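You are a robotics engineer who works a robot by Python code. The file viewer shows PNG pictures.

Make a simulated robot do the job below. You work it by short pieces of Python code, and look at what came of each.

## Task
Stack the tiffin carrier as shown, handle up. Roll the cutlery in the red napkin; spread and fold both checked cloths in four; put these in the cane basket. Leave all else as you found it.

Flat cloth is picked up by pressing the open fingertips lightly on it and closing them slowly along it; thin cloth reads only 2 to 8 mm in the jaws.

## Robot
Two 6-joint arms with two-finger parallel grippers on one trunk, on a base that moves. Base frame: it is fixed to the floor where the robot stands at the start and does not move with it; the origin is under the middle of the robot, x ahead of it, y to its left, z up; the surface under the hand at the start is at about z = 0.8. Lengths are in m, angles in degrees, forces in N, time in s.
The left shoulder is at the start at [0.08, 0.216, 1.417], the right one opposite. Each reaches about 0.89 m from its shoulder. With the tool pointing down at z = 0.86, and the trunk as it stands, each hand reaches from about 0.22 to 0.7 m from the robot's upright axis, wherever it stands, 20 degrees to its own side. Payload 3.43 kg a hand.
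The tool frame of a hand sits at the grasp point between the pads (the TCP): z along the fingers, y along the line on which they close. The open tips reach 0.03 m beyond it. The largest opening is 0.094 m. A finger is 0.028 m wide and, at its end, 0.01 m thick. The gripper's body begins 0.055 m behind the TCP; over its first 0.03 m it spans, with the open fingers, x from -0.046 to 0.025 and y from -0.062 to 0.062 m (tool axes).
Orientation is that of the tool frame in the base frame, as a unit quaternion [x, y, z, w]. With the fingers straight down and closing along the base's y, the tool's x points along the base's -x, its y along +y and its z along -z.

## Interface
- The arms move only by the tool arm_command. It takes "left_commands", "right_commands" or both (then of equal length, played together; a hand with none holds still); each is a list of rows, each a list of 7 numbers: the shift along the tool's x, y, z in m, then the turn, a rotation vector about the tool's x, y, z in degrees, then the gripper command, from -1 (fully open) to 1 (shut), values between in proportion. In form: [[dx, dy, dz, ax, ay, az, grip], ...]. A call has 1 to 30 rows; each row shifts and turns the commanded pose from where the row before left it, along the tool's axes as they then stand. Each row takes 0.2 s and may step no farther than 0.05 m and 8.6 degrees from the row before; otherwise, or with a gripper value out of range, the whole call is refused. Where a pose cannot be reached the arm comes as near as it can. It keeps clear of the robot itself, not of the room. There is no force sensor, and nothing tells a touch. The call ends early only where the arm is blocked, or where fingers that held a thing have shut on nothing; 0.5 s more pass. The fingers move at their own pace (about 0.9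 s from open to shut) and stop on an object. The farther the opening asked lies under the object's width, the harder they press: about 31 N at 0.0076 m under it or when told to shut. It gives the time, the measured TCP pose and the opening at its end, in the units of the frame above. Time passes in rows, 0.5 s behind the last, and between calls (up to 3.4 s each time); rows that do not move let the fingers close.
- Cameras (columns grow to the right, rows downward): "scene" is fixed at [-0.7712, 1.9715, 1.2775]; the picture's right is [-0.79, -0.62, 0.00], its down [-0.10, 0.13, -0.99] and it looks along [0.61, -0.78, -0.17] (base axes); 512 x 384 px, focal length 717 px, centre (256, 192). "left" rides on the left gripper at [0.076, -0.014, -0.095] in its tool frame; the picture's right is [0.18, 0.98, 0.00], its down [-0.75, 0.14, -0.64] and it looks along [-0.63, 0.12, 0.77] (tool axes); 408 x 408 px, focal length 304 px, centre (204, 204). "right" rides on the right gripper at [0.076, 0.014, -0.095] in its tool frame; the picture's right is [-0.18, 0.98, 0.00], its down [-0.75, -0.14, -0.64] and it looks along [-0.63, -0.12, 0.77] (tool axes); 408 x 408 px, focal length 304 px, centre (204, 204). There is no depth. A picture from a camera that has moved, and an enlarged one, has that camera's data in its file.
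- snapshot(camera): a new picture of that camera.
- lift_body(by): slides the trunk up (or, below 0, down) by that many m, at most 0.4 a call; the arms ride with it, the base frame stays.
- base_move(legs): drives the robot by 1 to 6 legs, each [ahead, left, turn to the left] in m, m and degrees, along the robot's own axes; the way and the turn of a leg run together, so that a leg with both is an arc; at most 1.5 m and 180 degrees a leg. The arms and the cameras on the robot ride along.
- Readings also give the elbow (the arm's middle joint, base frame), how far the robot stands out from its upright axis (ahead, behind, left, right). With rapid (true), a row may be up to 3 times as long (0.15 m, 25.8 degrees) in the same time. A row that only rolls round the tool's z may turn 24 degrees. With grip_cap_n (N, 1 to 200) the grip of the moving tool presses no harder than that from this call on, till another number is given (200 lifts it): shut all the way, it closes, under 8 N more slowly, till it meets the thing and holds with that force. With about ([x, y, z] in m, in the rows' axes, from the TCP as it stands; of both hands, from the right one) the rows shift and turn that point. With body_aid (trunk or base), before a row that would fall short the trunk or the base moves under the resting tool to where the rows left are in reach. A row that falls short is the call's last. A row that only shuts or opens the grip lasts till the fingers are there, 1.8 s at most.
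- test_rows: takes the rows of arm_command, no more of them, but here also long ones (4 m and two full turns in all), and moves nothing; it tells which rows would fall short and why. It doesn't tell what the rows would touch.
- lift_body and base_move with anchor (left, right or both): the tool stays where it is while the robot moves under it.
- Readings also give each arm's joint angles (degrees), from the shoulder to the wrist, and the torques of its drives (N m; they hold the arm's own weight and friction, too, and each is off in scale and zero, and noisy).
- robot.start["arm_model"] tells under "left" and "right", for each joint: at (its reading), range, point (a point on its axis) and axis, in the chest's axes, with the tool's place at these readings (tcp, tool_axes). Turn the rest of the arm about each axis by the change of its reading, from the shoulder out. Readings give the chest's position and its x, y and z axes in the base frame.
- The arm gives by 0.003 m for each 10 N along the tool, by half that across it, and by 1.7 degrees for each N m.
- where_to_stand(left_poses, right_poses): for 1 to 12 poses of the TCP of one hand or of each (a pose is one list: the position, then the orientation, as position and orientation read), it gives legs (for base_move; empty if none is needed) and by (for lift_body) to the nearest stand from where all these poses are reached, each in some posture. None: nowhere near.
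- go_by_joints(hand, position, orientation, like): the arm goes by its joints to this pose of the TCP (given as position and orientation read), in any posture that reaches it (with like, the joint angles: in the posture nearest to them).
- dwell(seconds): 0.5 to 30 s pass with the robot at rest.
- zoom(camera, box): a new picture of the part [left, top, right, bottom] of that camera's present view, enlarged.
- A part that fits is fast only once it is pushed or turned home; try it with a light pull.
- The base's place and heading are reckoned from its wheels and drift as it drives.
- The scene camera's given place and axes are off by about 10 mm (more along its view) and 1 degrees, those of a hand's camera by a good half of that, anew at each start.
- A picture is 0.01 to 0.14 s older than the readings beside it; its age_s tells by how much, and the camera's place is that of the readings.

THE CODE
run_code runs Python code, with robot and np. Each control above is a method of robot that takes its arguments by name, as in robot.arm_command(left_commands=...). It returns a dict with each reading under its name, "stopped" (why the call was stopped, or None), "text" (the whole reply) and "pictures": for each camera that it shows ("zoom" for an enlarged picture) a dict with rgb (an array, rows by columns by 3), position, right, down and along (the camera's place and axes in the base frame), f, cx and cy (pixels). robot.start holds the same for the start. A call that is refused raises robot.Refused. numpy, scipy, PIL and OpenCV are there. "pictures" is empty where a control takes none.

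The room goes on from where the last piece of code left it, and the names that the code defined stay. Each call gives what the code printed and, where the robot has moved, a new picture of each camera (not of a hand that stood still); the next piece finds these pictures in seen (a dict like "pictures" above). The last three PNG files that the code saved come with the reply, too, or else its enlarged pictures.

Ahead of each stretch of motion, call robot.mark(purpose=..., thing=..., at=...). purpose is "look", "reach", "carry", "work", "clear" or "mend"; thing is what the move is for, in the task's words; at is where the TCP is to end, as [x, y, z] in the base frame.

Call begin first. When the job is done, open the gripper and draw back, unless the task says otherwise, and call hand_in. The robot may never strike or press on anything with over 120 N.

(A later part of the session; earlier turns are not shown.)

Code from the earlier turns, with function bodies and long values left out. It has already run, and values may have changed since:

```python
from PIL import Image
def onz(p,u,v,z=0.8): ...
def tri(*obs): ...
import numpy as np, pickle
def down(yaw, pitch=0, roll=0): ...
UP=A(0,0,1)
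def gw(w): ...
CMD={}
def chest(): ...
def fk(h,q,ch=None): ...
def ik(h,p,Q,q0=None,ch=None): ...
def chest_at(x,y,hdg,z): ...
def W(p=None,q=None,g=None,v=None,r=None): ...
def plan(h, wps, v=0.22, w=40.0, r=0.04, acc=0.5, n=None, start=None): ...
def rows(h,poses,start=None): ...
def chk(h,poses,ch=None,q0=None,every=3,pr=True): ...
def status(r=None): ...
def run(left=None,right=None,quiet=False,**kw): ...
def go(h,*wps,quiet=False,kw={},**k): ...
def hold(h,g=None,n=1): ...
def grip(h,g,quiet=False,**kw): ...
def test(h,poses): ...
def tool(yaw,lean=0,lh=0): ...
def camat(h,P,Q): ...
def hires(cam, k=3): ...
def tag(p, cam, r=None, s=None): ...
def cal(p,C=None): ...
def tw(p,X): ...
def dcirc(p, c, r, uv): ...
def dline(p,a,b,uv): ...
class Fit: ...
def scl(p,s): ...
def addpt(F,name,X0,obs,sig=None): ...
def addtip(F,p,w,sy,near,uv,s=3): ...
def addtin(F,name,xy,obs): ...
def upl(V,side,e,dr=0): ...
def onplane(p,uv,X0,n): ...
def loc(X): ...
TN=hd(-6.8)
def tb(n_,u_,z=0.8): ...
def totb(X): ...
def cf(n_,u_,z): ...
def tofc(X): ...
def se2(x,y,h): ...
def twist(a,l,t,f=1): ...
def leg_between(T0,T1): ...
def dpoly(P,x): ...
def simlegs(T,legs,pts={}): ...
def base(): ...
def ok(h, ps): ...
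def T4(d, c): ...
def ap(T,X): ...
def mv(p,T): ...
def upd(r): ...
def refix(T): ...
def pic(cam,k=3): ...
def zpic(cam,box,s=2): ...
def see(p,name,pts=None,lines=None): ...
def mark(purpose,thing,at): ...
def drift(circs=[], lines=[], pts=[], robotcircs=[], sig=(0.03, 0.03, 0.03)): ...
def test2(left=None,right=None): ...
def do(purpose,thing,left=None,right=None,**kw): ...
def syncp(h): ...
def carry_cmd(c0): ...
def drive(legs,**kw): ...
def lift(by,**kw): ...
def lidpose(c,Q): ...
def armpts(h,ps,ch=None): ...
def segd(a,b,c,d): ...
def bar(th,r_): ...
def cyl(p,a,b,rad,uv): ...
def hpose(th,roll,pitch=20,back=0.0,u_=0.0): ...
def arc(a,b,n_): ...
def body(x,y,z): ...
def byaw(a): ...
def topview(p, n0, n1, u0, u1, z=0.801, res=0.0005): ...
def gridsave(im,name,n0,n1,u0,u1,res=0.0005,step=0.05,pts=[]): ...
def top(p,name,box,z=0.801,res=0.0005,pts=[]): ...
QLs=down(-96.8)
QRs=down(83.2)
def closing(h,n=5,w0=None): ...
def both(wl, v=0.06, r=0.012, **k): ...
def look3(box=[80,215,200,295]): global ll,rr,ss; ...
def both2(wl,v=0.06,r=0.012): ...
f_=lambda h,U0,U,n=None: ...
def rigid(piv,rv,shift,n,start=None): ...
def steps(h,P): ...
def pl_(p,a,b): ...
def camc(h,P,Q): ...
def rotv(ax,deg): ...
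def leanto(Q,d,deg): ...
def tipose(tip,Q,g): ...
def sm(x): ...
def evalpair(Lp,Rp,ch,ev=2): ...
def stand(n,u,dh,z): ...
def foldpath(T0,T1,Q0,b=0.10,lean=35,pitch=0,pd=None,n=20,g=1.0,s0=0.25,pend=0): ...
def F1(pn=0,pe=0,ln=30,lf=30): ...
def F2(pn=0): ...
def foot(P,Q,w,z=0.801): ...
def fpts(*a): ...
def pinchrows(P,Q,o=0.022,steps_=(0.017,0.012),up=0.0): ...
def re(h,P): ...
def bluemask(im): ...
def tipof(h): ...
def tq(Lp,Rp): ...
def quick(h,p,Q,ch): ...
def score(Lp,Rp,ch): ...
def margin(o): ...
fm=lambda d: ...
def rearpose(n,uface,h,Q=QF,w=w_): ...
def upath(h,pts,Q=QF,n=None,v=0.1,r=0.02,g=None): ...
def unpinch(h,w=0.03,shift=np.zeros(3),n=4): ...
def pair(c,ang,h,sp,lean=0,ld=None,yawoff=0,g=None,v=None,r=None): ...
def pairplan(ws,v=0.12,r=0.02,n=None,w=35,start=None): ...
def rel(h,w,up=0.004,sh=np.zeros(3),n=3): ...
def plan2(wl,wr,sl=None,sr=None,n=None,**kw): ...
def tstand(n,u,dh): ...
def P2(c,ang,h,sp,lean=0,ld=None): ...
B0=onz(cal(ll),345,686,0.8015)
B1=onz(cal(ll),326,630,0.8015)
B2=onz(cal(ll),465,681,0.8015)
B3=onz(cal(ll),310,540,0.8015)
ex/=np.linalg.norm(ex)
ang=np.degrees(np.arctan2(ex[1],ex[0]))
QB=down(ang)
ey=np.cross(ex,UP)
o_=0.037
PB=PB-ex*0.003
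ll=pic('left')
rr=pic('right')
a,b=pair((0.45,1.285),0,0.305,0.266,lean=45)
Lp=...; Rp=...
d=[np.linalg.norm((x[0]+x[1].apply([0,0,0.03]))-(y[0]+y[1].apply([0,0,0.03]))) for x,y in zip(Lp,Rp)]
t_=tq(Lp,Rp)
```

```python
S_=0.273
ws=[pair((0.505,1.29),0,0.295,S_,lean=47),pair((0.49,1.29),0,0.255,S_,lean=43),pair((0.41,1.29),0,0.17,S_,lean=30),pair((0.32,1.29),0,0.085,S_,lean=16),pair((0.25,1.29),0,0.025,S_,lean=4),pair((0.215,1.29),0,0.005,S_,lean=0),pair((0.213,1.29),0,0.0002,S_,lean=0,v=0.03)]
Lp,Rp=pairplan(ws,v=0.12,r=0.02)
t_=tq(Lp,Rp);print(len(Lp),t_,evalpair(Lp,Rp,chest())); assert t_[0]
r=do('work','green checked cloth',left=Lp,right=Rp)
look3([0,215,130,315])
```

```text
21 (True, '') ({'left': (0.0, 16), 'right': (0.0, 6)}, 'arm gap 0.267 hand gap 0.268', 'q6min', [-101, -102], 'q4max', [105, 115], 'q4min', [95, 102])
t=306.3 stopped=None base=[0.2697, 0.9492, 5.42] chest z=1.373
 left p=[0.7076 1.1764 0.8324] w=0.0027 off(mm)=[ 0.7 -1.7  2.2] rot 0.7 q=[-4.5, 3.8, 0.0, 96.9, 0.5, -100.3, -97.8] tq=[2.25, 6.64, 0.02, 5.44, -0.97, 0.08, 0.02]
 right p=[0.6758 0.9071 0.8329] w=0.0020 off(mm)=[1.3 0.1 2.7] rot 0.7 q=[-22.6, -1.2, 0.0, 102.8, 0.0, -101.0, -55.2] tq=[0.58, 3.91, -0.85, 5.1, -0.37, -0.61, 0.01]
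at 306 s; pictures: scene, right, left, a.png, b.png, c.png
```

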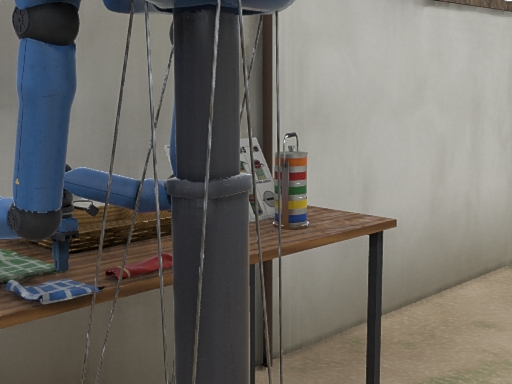

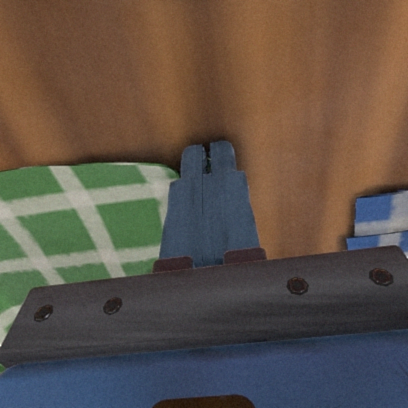

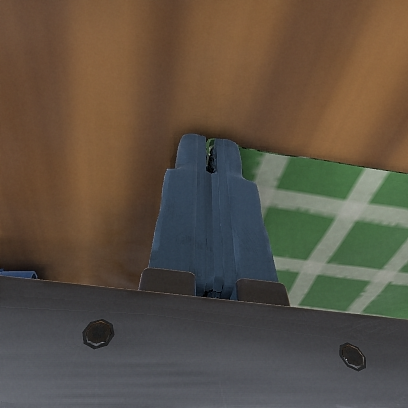

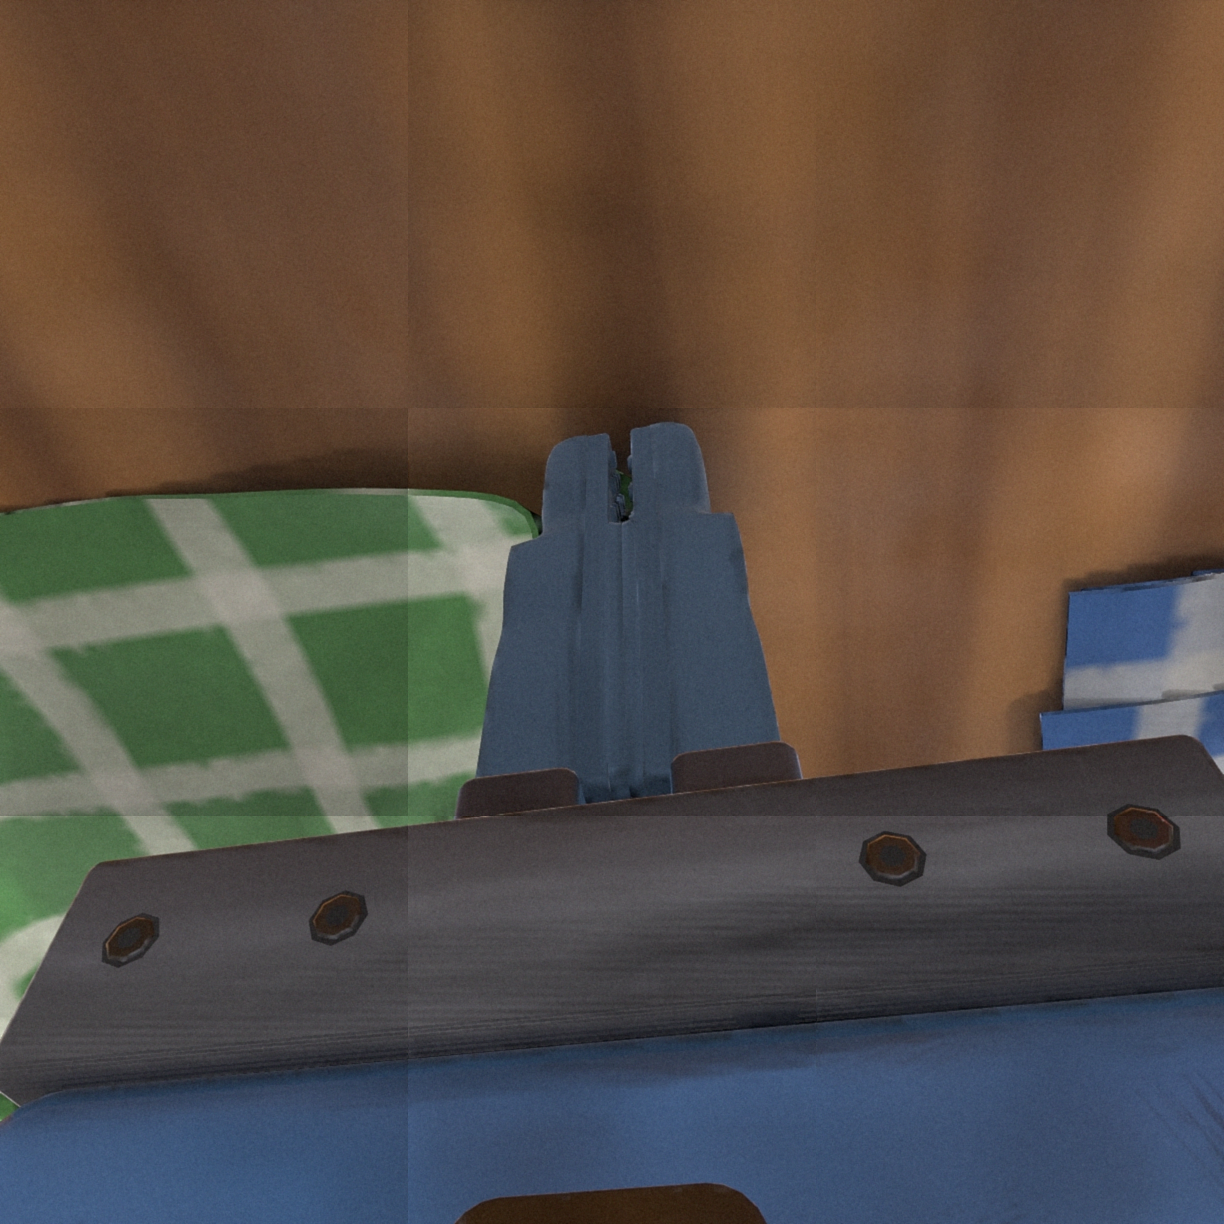

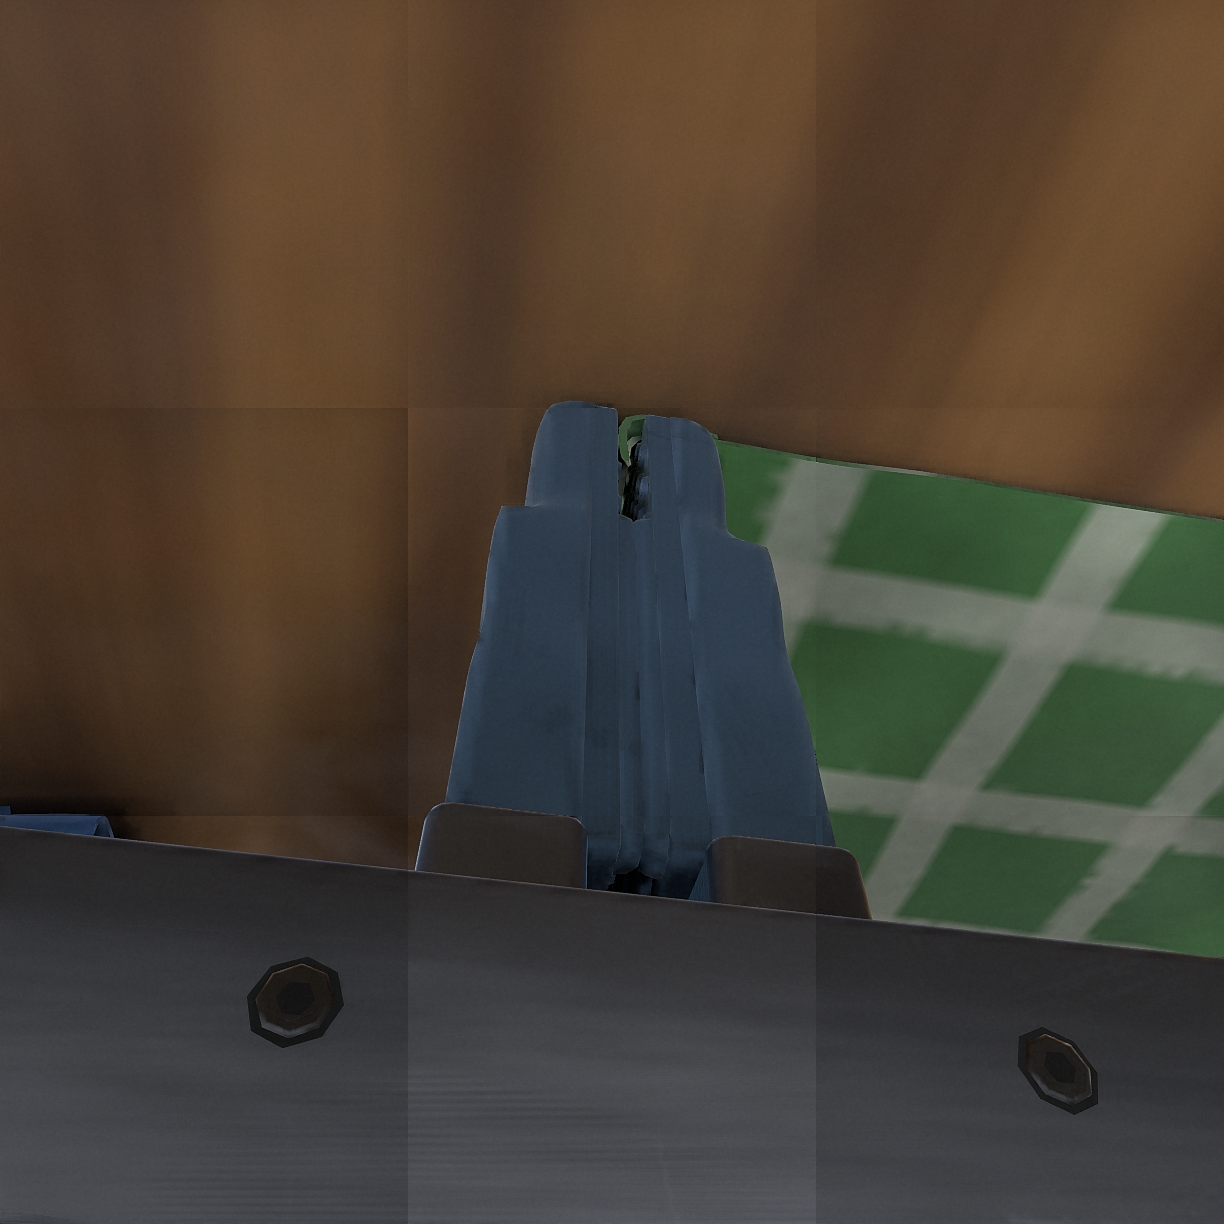

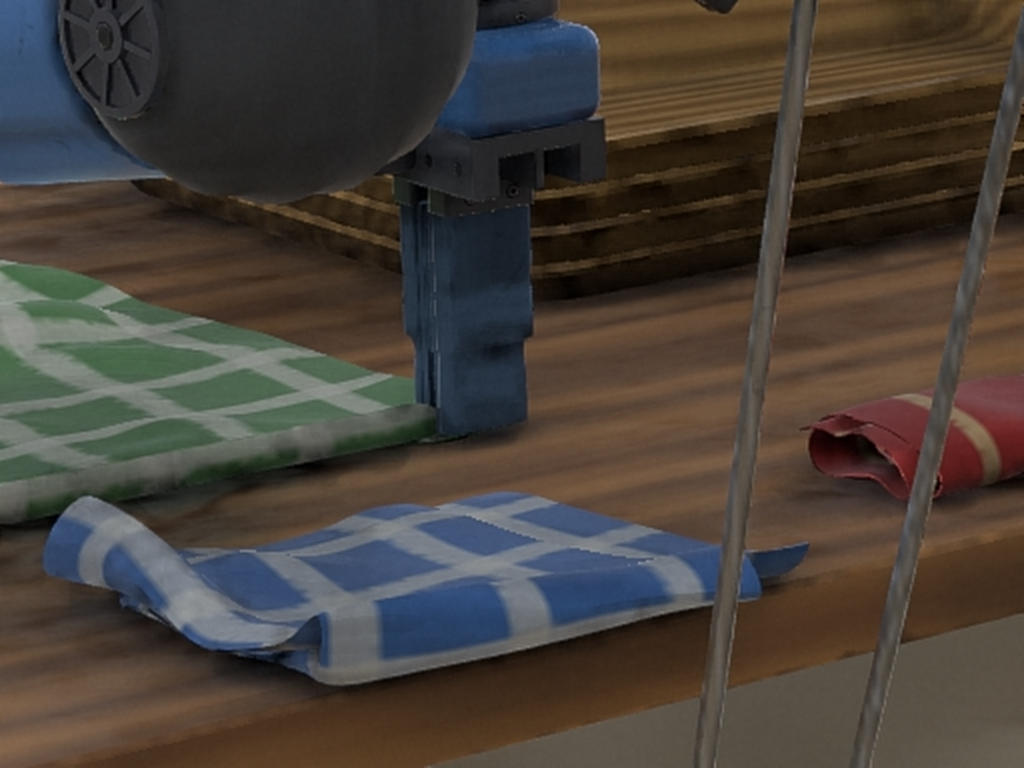

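```python
S_=0.269
ws=[pair((0.208,1.29),0,0.018,S_,lean=-3),pair((0.196,1.29),0,0.027,S_,lean=-8),pair((0.203,1.29),0,0.012,S_,lean=-8),pair((0.216,1.29),0,0.005,S_,lean=-4),pair((0.221,1.29),0,0.0002,S_,lean=0,v=0.03)]
Lp,Rp=pairplan(ws,v=0.05,r=0.005)
t_=tq(Lp,Rp);print(len(Lp),t_,evalpair(Lp,Rp,chest())); assert t_[0]
r=do('mend','green checked cloth',left=Lp,right=Rp)
ss=zpic('scene',[0,240,90,300]); see(ss,'c.png'); a=zpic('left',[140,90,300,210]);see(a,'a.png'); b=zpic('right',[120,100,280,220]);see(b,'b.png')
```

```text
14 (True, '') ({'left': (0.0, 6), 'right': (0.0, 6)}, 'arm gap 0.267 hand gap 0.269', 'q6min', [-111, -111], 'q4max', [98, 104], 'q4min', [93, 100])
t=309.4 stopped=None base=[0.2696, 0.9492, 5.42] chest z=1.373
 left p=[0.7132 1.174  0.8325] w=0.0027 off(mm)=[-1.4 -1.2  2.3] rot 0.3 q=[-5.1, 5.2, 0.0, 95.2, 0.1, -100.7, -97.4] tq=[0.91, 8.61, -0.25, 5.75, -0.08, 0.53, 0.01]
 right p=[0.6812 0.9077 0.833 ] w=0.0020 off(mm)=[-1.5 -0.4  2.8] rot 0.4 q=[-22.1, -0.1, 0.0, 101.5, 0.2, -101.3, -55.8] tq=[-0.2, 6.78, -1.46, 5.64, -0.67, 0.34, 0.04]
at 309 s; pictures: scene, right, left, c.png, a.png, b.png
```

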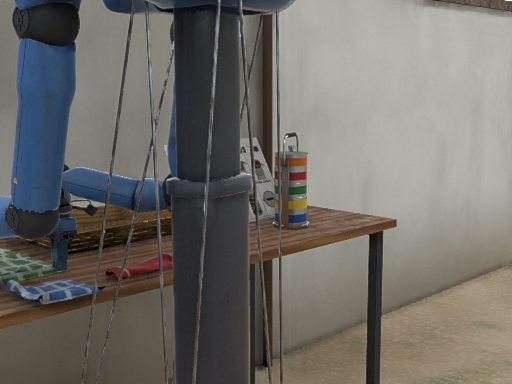

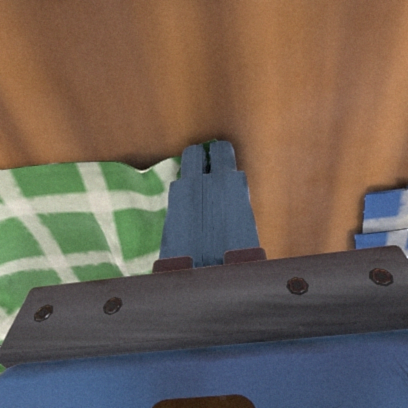

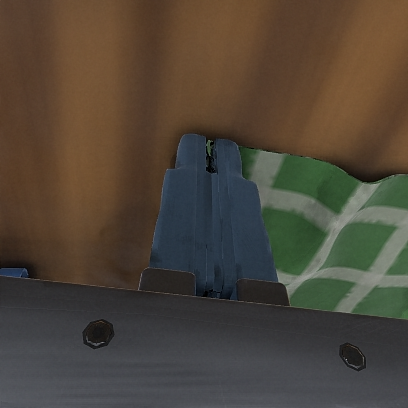

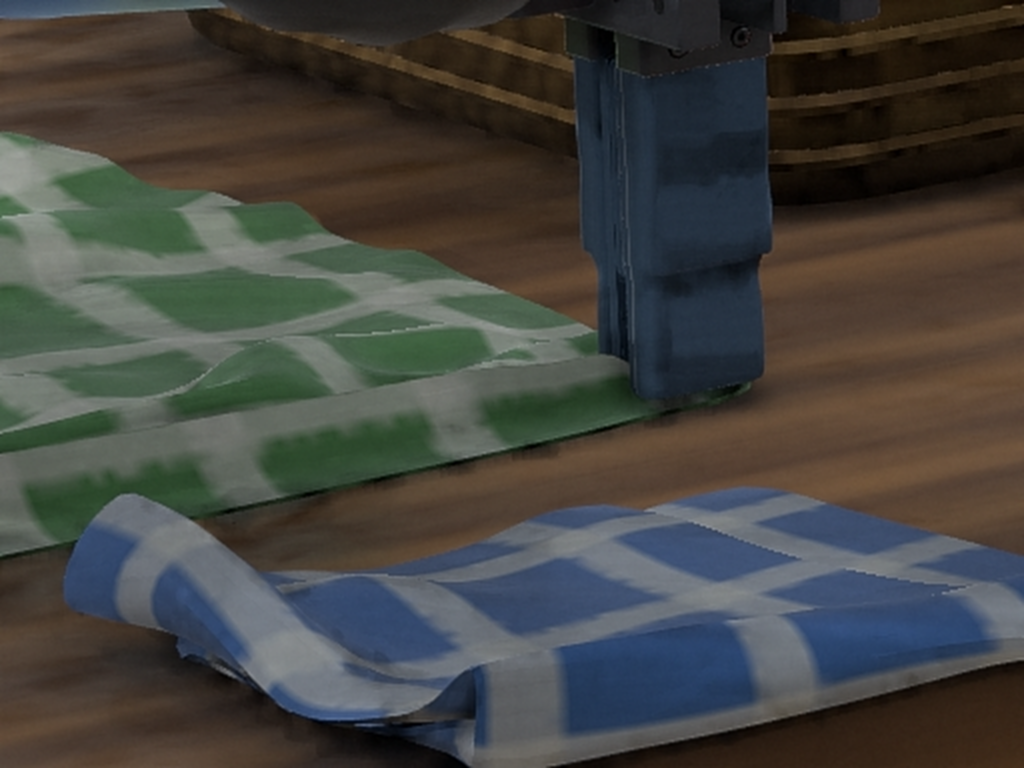

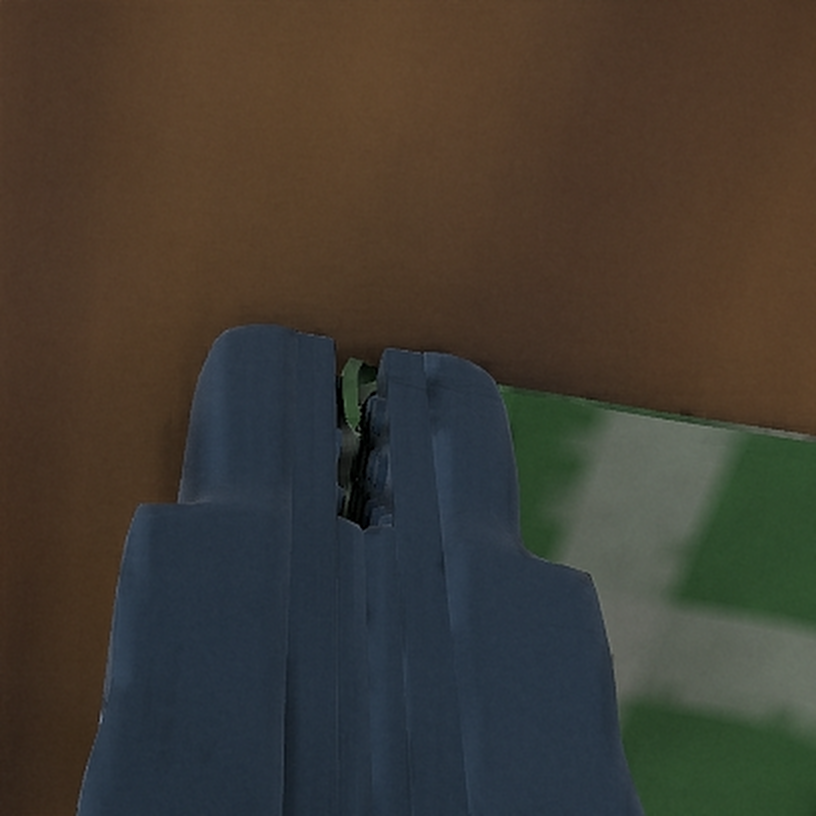

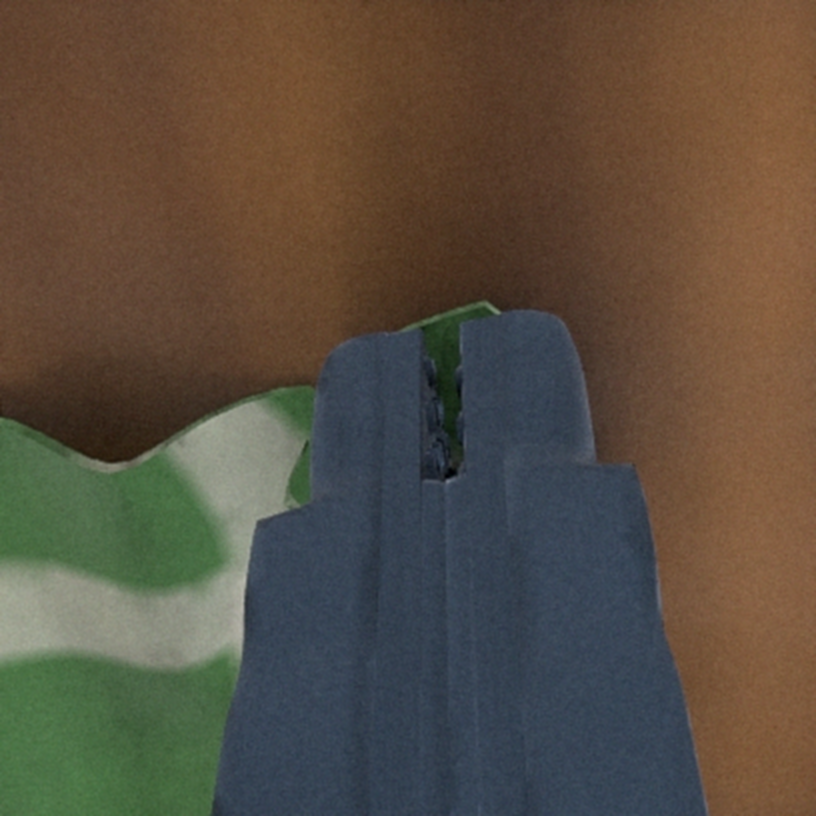

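```python
L1=unpinch('left',0.036,-TN*0.022,n=5);R1=unpinch('right',0.036,-TN*0.022,n=5)
L2,R2=plan2([W(L1[-1][0]+UP*0.03),W(tb(0.30,1.435,0.95),leanto(QLs,TN,6),g=gw(0.042))],[W(R1[-1][0]+UP*0.03),W(tb(0.30,1.15,0.95),leanto(QRs,TN,6),g=gw(0.042))],L1[-1],R1[-1],v=0.14)
t_=tq(L1+L2,R1+R2);print(len(L2),t_); assert t_[0]
r=do('clear','green checked cloth',left=L1+L2,right=R1+R2)
rr=pic('right');ll=pic('left')
top(ll,'a.png',(0.12,0.54,1.08,1.50),0.802,0.0004)
top(rr,'b.png',(0.12,0.54,1.08,1.50),0.802,0.0004)
ss=zpic('scene',[0,235,110,315]);see(ss,'c.png')
```

```text
8 (True, '')
t=312.9 stopped=None base=[0.2696, 0.9492, 5.42] chest z=1.373
 left p=[0.7938 1.1755 0.9502] w=0.0422 off(mm)=[-0.5 -0.7  0.2] rot 0.3 q=[-4.7, 18.1, 0.0, 99.5, 0.9, -111.6, -97.5] tq=[-0.33, 12.59, -0.19, 6.94, 0.06, 0.35, 0.09]
 right p=[0.7596 0.892  0.9496] w=0.0405 off(mm)=[-0.9 -1.2 -0.4] rot 0.3 q=[-16.9, 11.5, 0.0, 108.8, -3.3, -115.1, -62.7] tq=[-0.92, 12.03, -1.29, 7.68, -0.14, 0.41, 0.01]
at 313 s; pictures: scene, right, left, a.png, b.png, c.png
```

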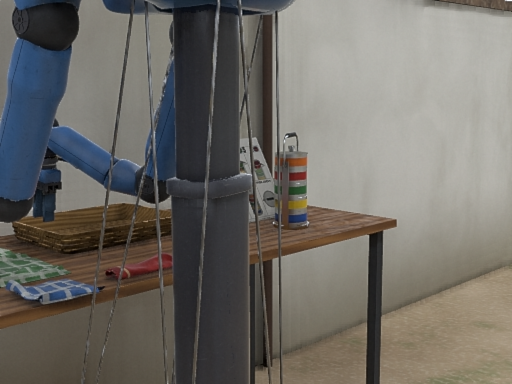

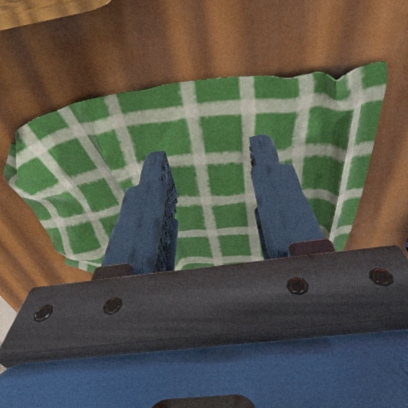

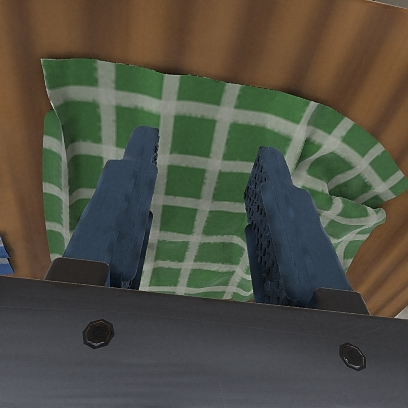

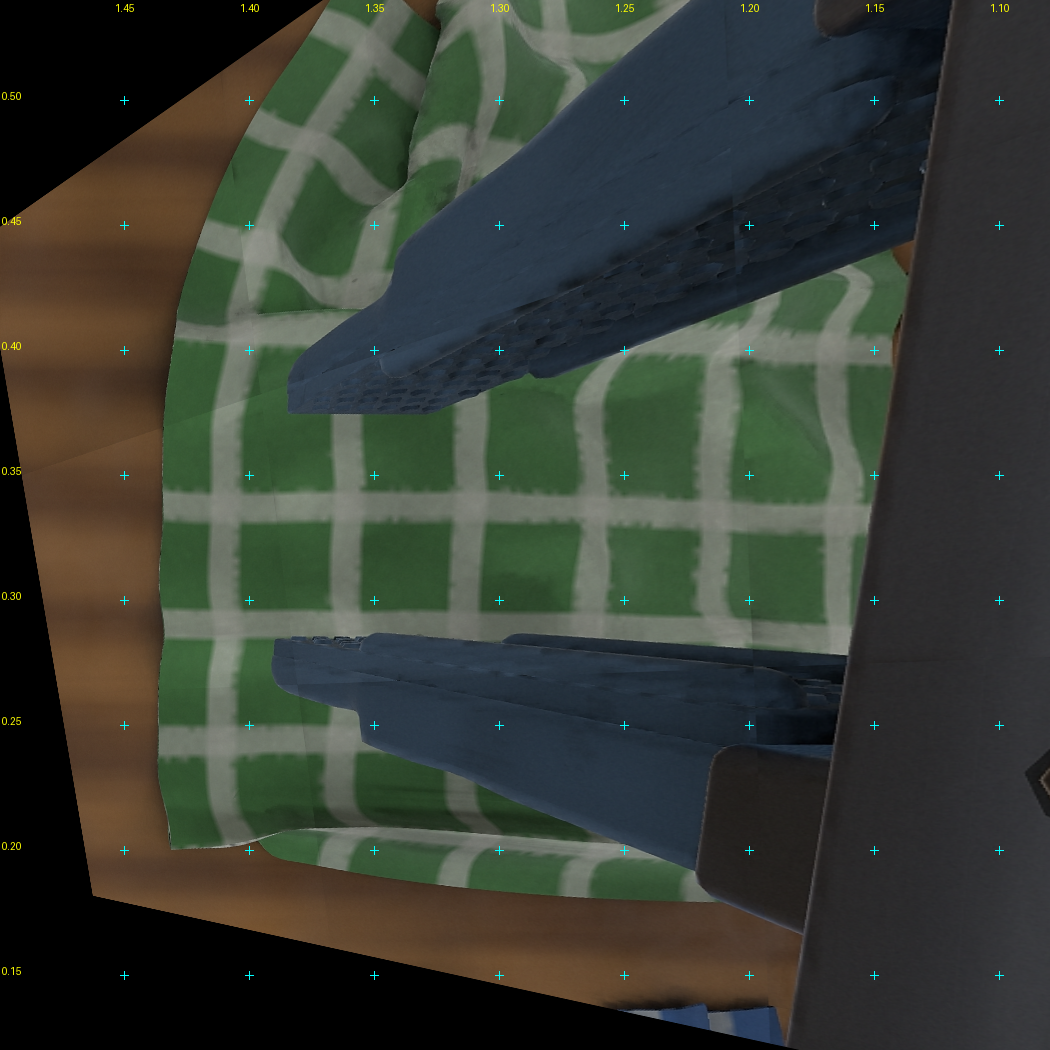

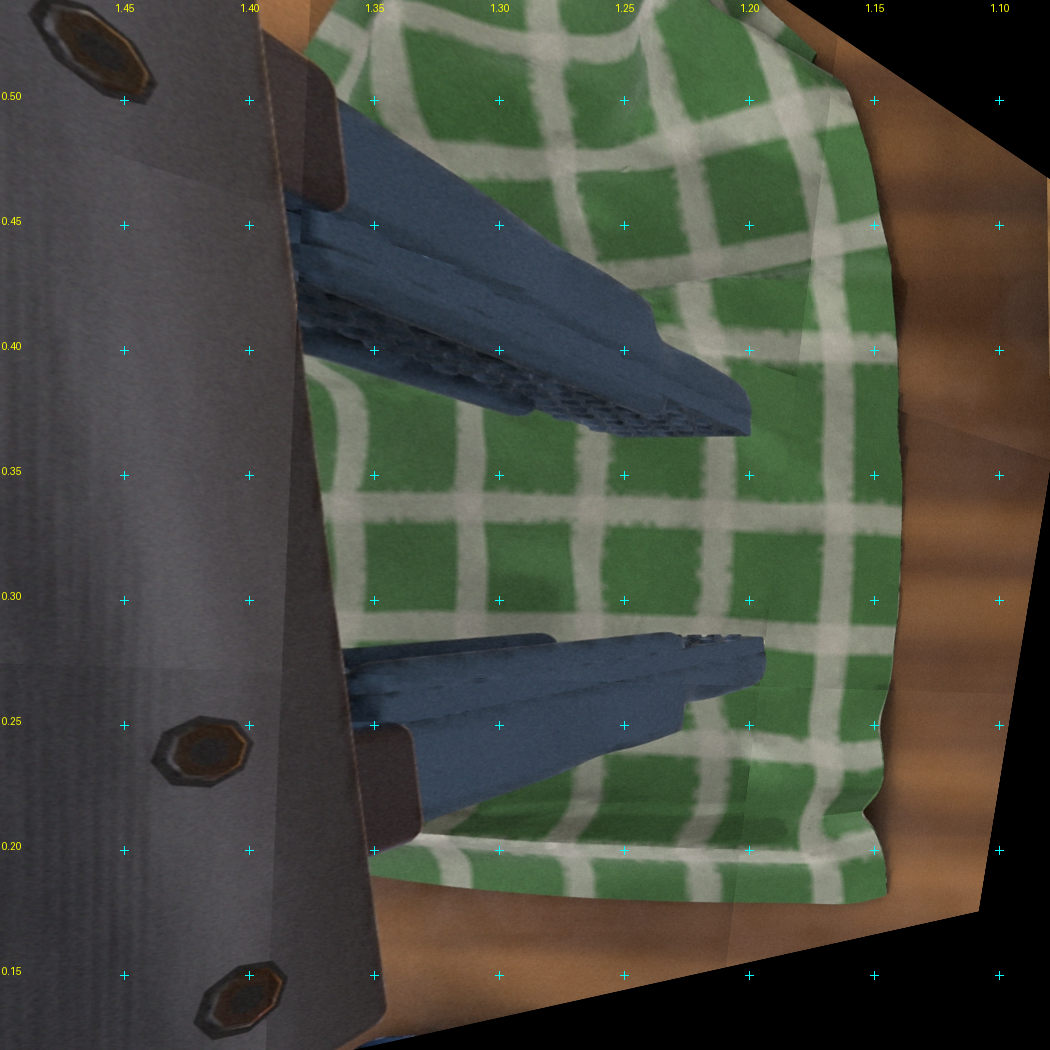

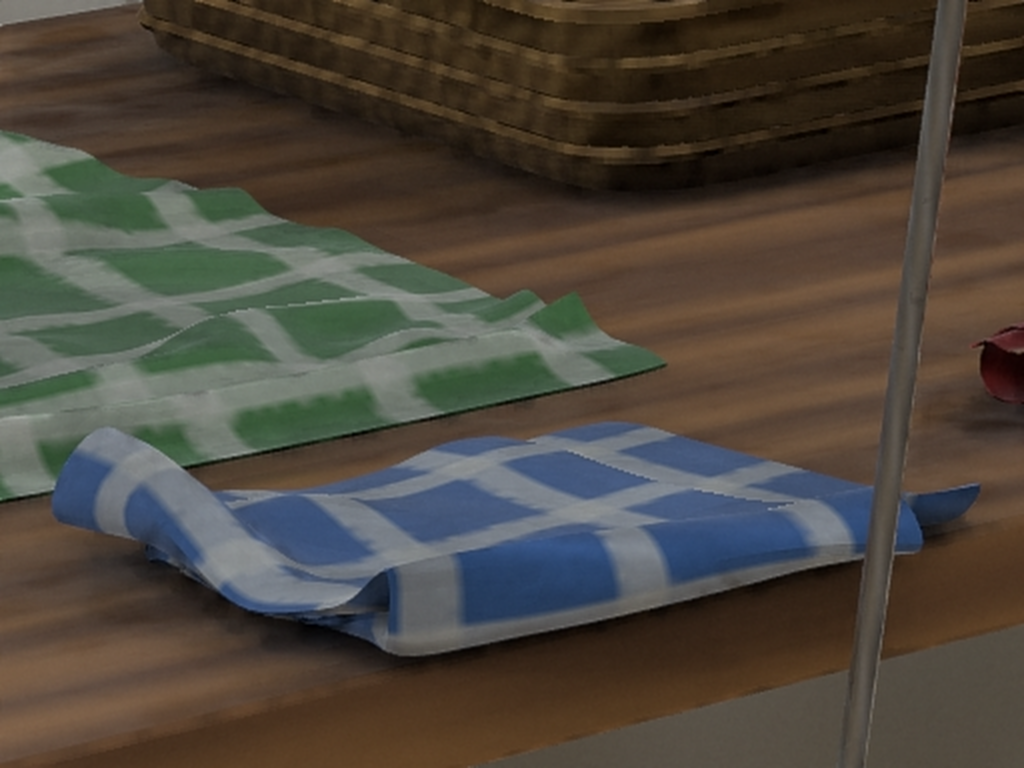

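```python
see(ll,'a.png');see(rr,'b.png')
a=topview(ll,0.12,0.72,1.08,1.50,0.802,0.0006);b=topview(rr,0.12,0.72,1.08,1.50,0.802,0.0006)
gridsave(a,'t1.png',0.12,0.72,1.08,1.50,0.0006);gridsave(b,'t2.png',0.12,0.72,1.08,1.50,0.0006)
Image.fromarray(np.hstack([np.array(Image.open('t1.png')),np.array(Image.open('t2.png'))])).save('c.png')
see(ll,'a.png');see(rr,'b.png')
```

```text
at 313 s; pictures: c.png, a.png, b.png
```

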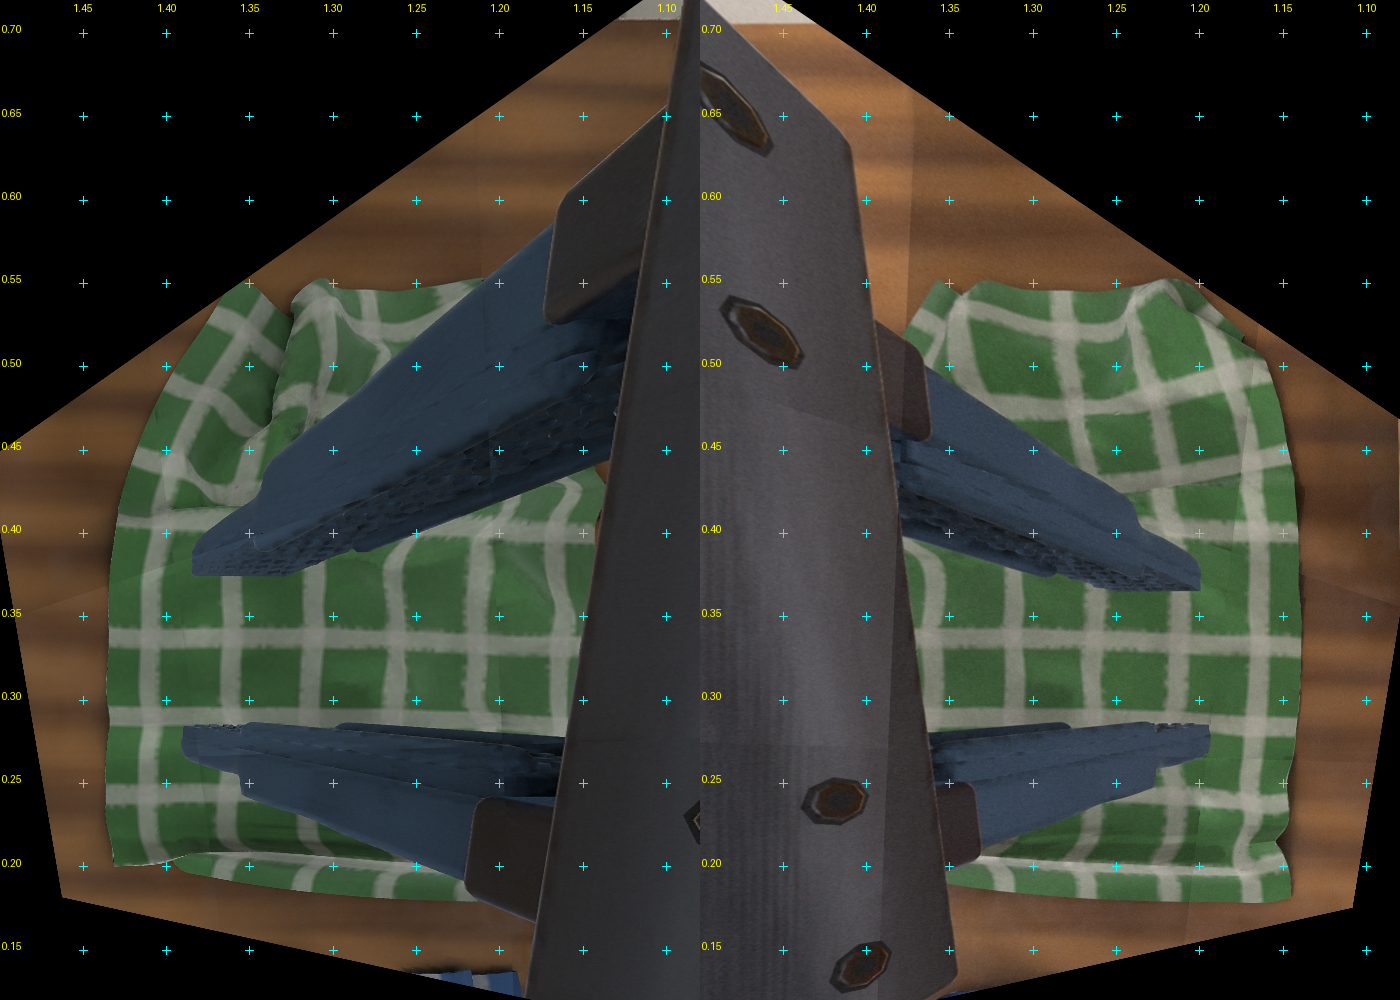

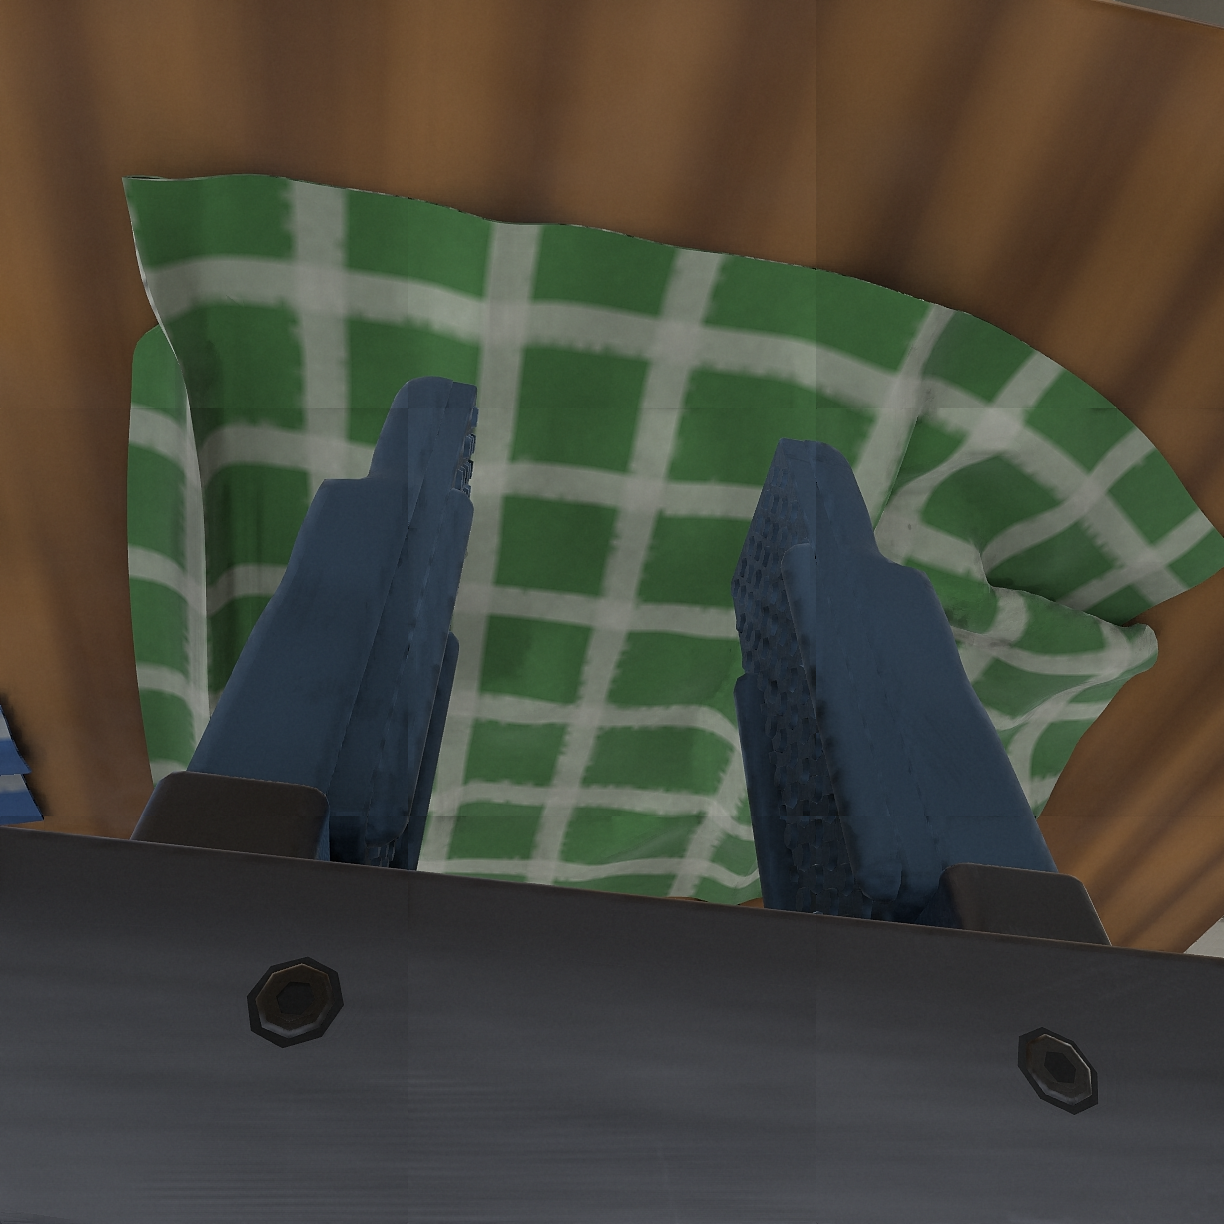

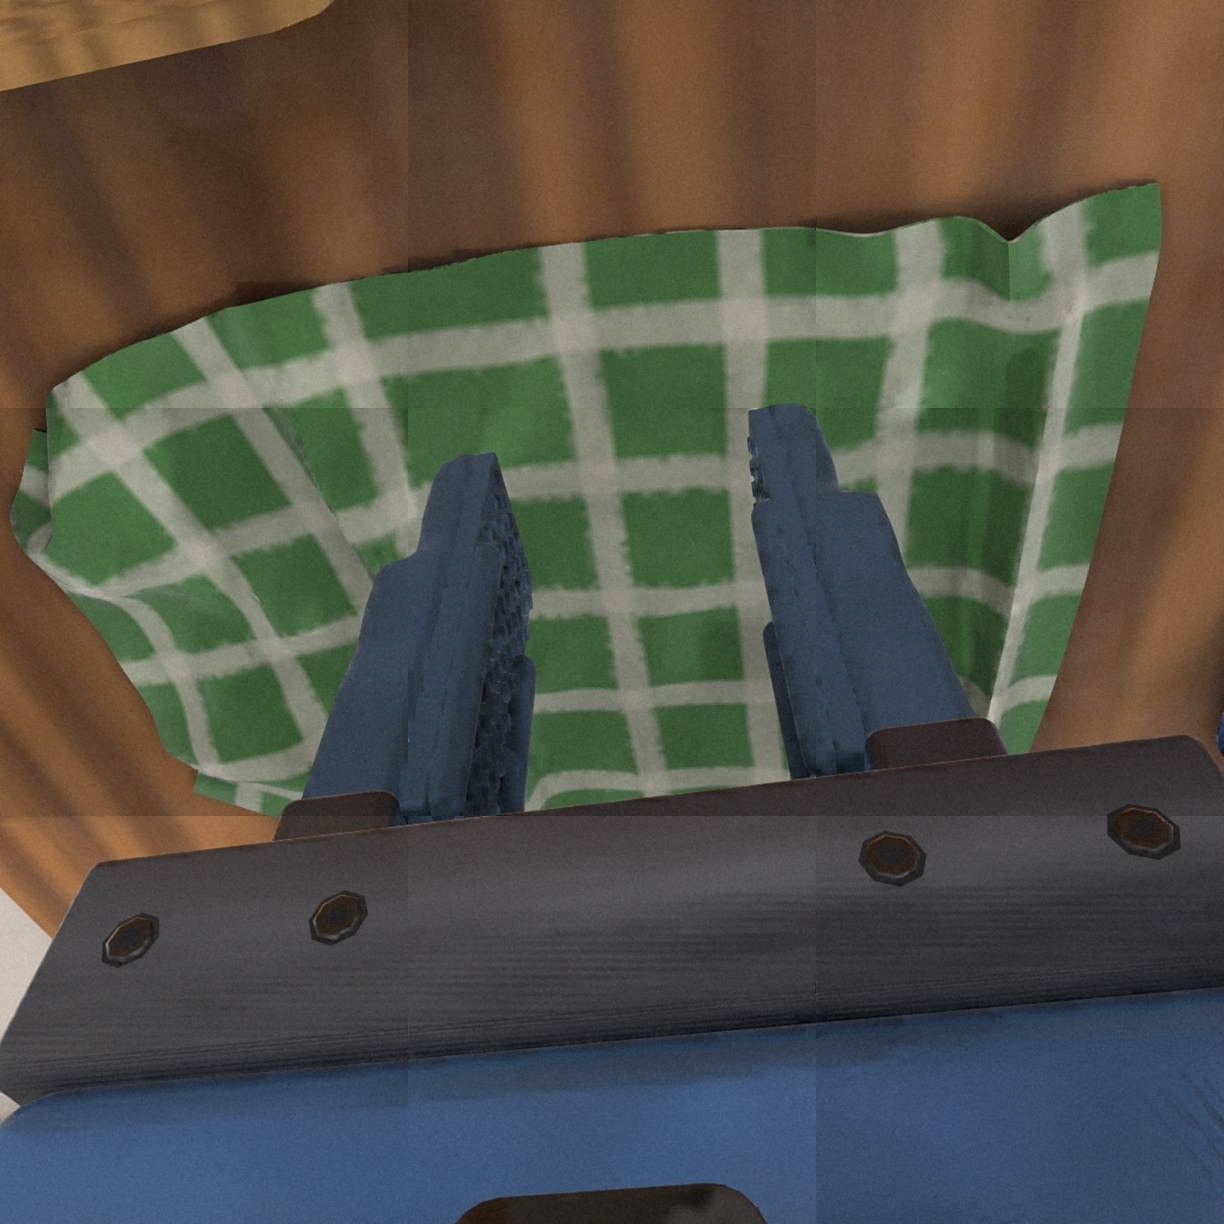

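```python
X,e=tri((cal(rr),1012,240),(cal(ss),577,293));print(totb(X).round(4),e)
print([totb(onz(cal(ll),u,v,0.818)).round(4) for u,v in [(125,178),(150,295),(185,380),(203,520)]])
print([totb(onz(cal(rr),u,v,0.818)).round(4) for u,v in [(1070,330),(1045,480),(1015,620)]])
PL=tb(0.2135,1.396,0.8328);PR=tb(0.209,1.168,0.8328)
Lp,Rp=plan2([W(PL+UP*0.05,QLs,g=gw(0.04)),W(PL+UP*0.012),W(PL,v=0.04)],[W(PR+UP*0.05,QRs,g=gw(0.04)),W(PR+UP*0.012),W(PR,v=0.04)],v=0.14,r=0.015)
t_=tq(Lp,Rp);print(len(Lp),t_)
```

```text
[0.2185 1.1505 0.8151] [0.0004251590018786086, 0.00042515900187851675]
[array([0.2062, 1.4368, 0.818 ]), array([0.2079, 1.4114, 0.818 ]), array([0.2132, 1.3907, 0.818 ]), array([0.2133, 1.3487, 0.818 ])]
[array([0.2028, 1.1738, 0.818 ]), array([0.2036, 1.2183, 0.818 ]), array([0.2066, 1.2702, 0.818 ])]
8 (True, '')
at 313 s; pictures: scene
```

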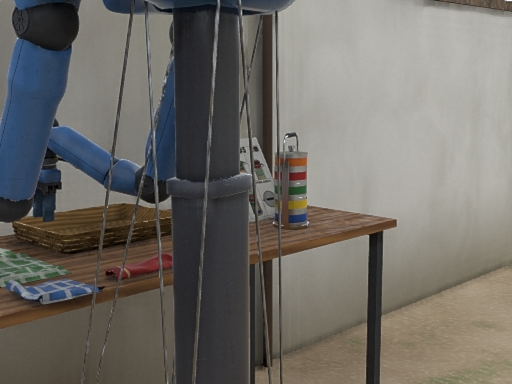

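```python
PL=tb(0.212,1.396,0.8326);PR=tb(0.204,1.162,0.8302)
Lp,Rp=plan2([W(PL+UP*0.05,QLs,g=gw(0.04)),W(PL+UP*0.012),W(PL,v=0.04)],[W(PR+UP*0.05,QRs,g=gw(0.04)),W(PR+UP*0.012),W(PR,v=0.04)],v=0.14,r=0.015)
r=do('reach','green checked cloth',left=Lp,right=Rp)
r=do('reach','green checked cloth',left=hold('left',1.0,2),right=hold('right',1.0,2),grip_cap_n=7)
ss=zpic('scene',[0,240,90,300]); see(ss,'c.png'); a=zpic('left',[120,70,320,220]);see(a,'a.png'); b=zpic('right',[100,80,300,230]);see(b,'b.png')
```

```text
t=315.4 stopped=None base=[0.2696, 0.9492, 5.42] chest z=1.373
 left p=[0.7013 1.1472 0.8321] w=0.0394 off(mm)=[-1.  -0.7 -0.5] rot 0.3 q=[-9.3, 3.1, 0.0, 97.8, -0.2, -100.8, -93.2] tq=[0.08, 9.14, -0.39, 7.49, 0.1, 0.08, 0.03]
 right p=[0.6663 0.916  0.8315] w=0.0405 off(mm)=[-0.3 -0.5  1.3] rot 0.2 q=[-24.7, -1.5, 0.0, 102.9, 0.0, -101.6, -53.0] tq=[-1.18, 6.44, -0.86, 6.43, -0.1, 0.49, -0.04]
t=319.4 stopped=None base=[0.2696, 0.9492, 5.42] chest z=1.373
 left p=[0.7011 1.1468 0.8324] w=0.0031 off(mm)=[-1.2 -1.1 -0.2] rot 0.2 q=[-9.2, 3.2, 0.0, 97.7, 0.1, -100.9, -93.2] tq=[0.24, 8.7, -0.37, 7.1, 0.12, 0.22, 0.07]
 right p=[0.6654 0.9161 0.8315] w=0.0037 off(mm)=[-1.2 -0.4  1.3] rot 0.3 q=[-24.7, -1.7, 0.0, 103.2, 0.0, -101.2, -53.0] tq=[-0.26, 7.61, -1.18, 5.3, -0.13, 0.45, -0.03]
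at 319 s; pictures: scene, right, left, c.png, a.png, b.png
```

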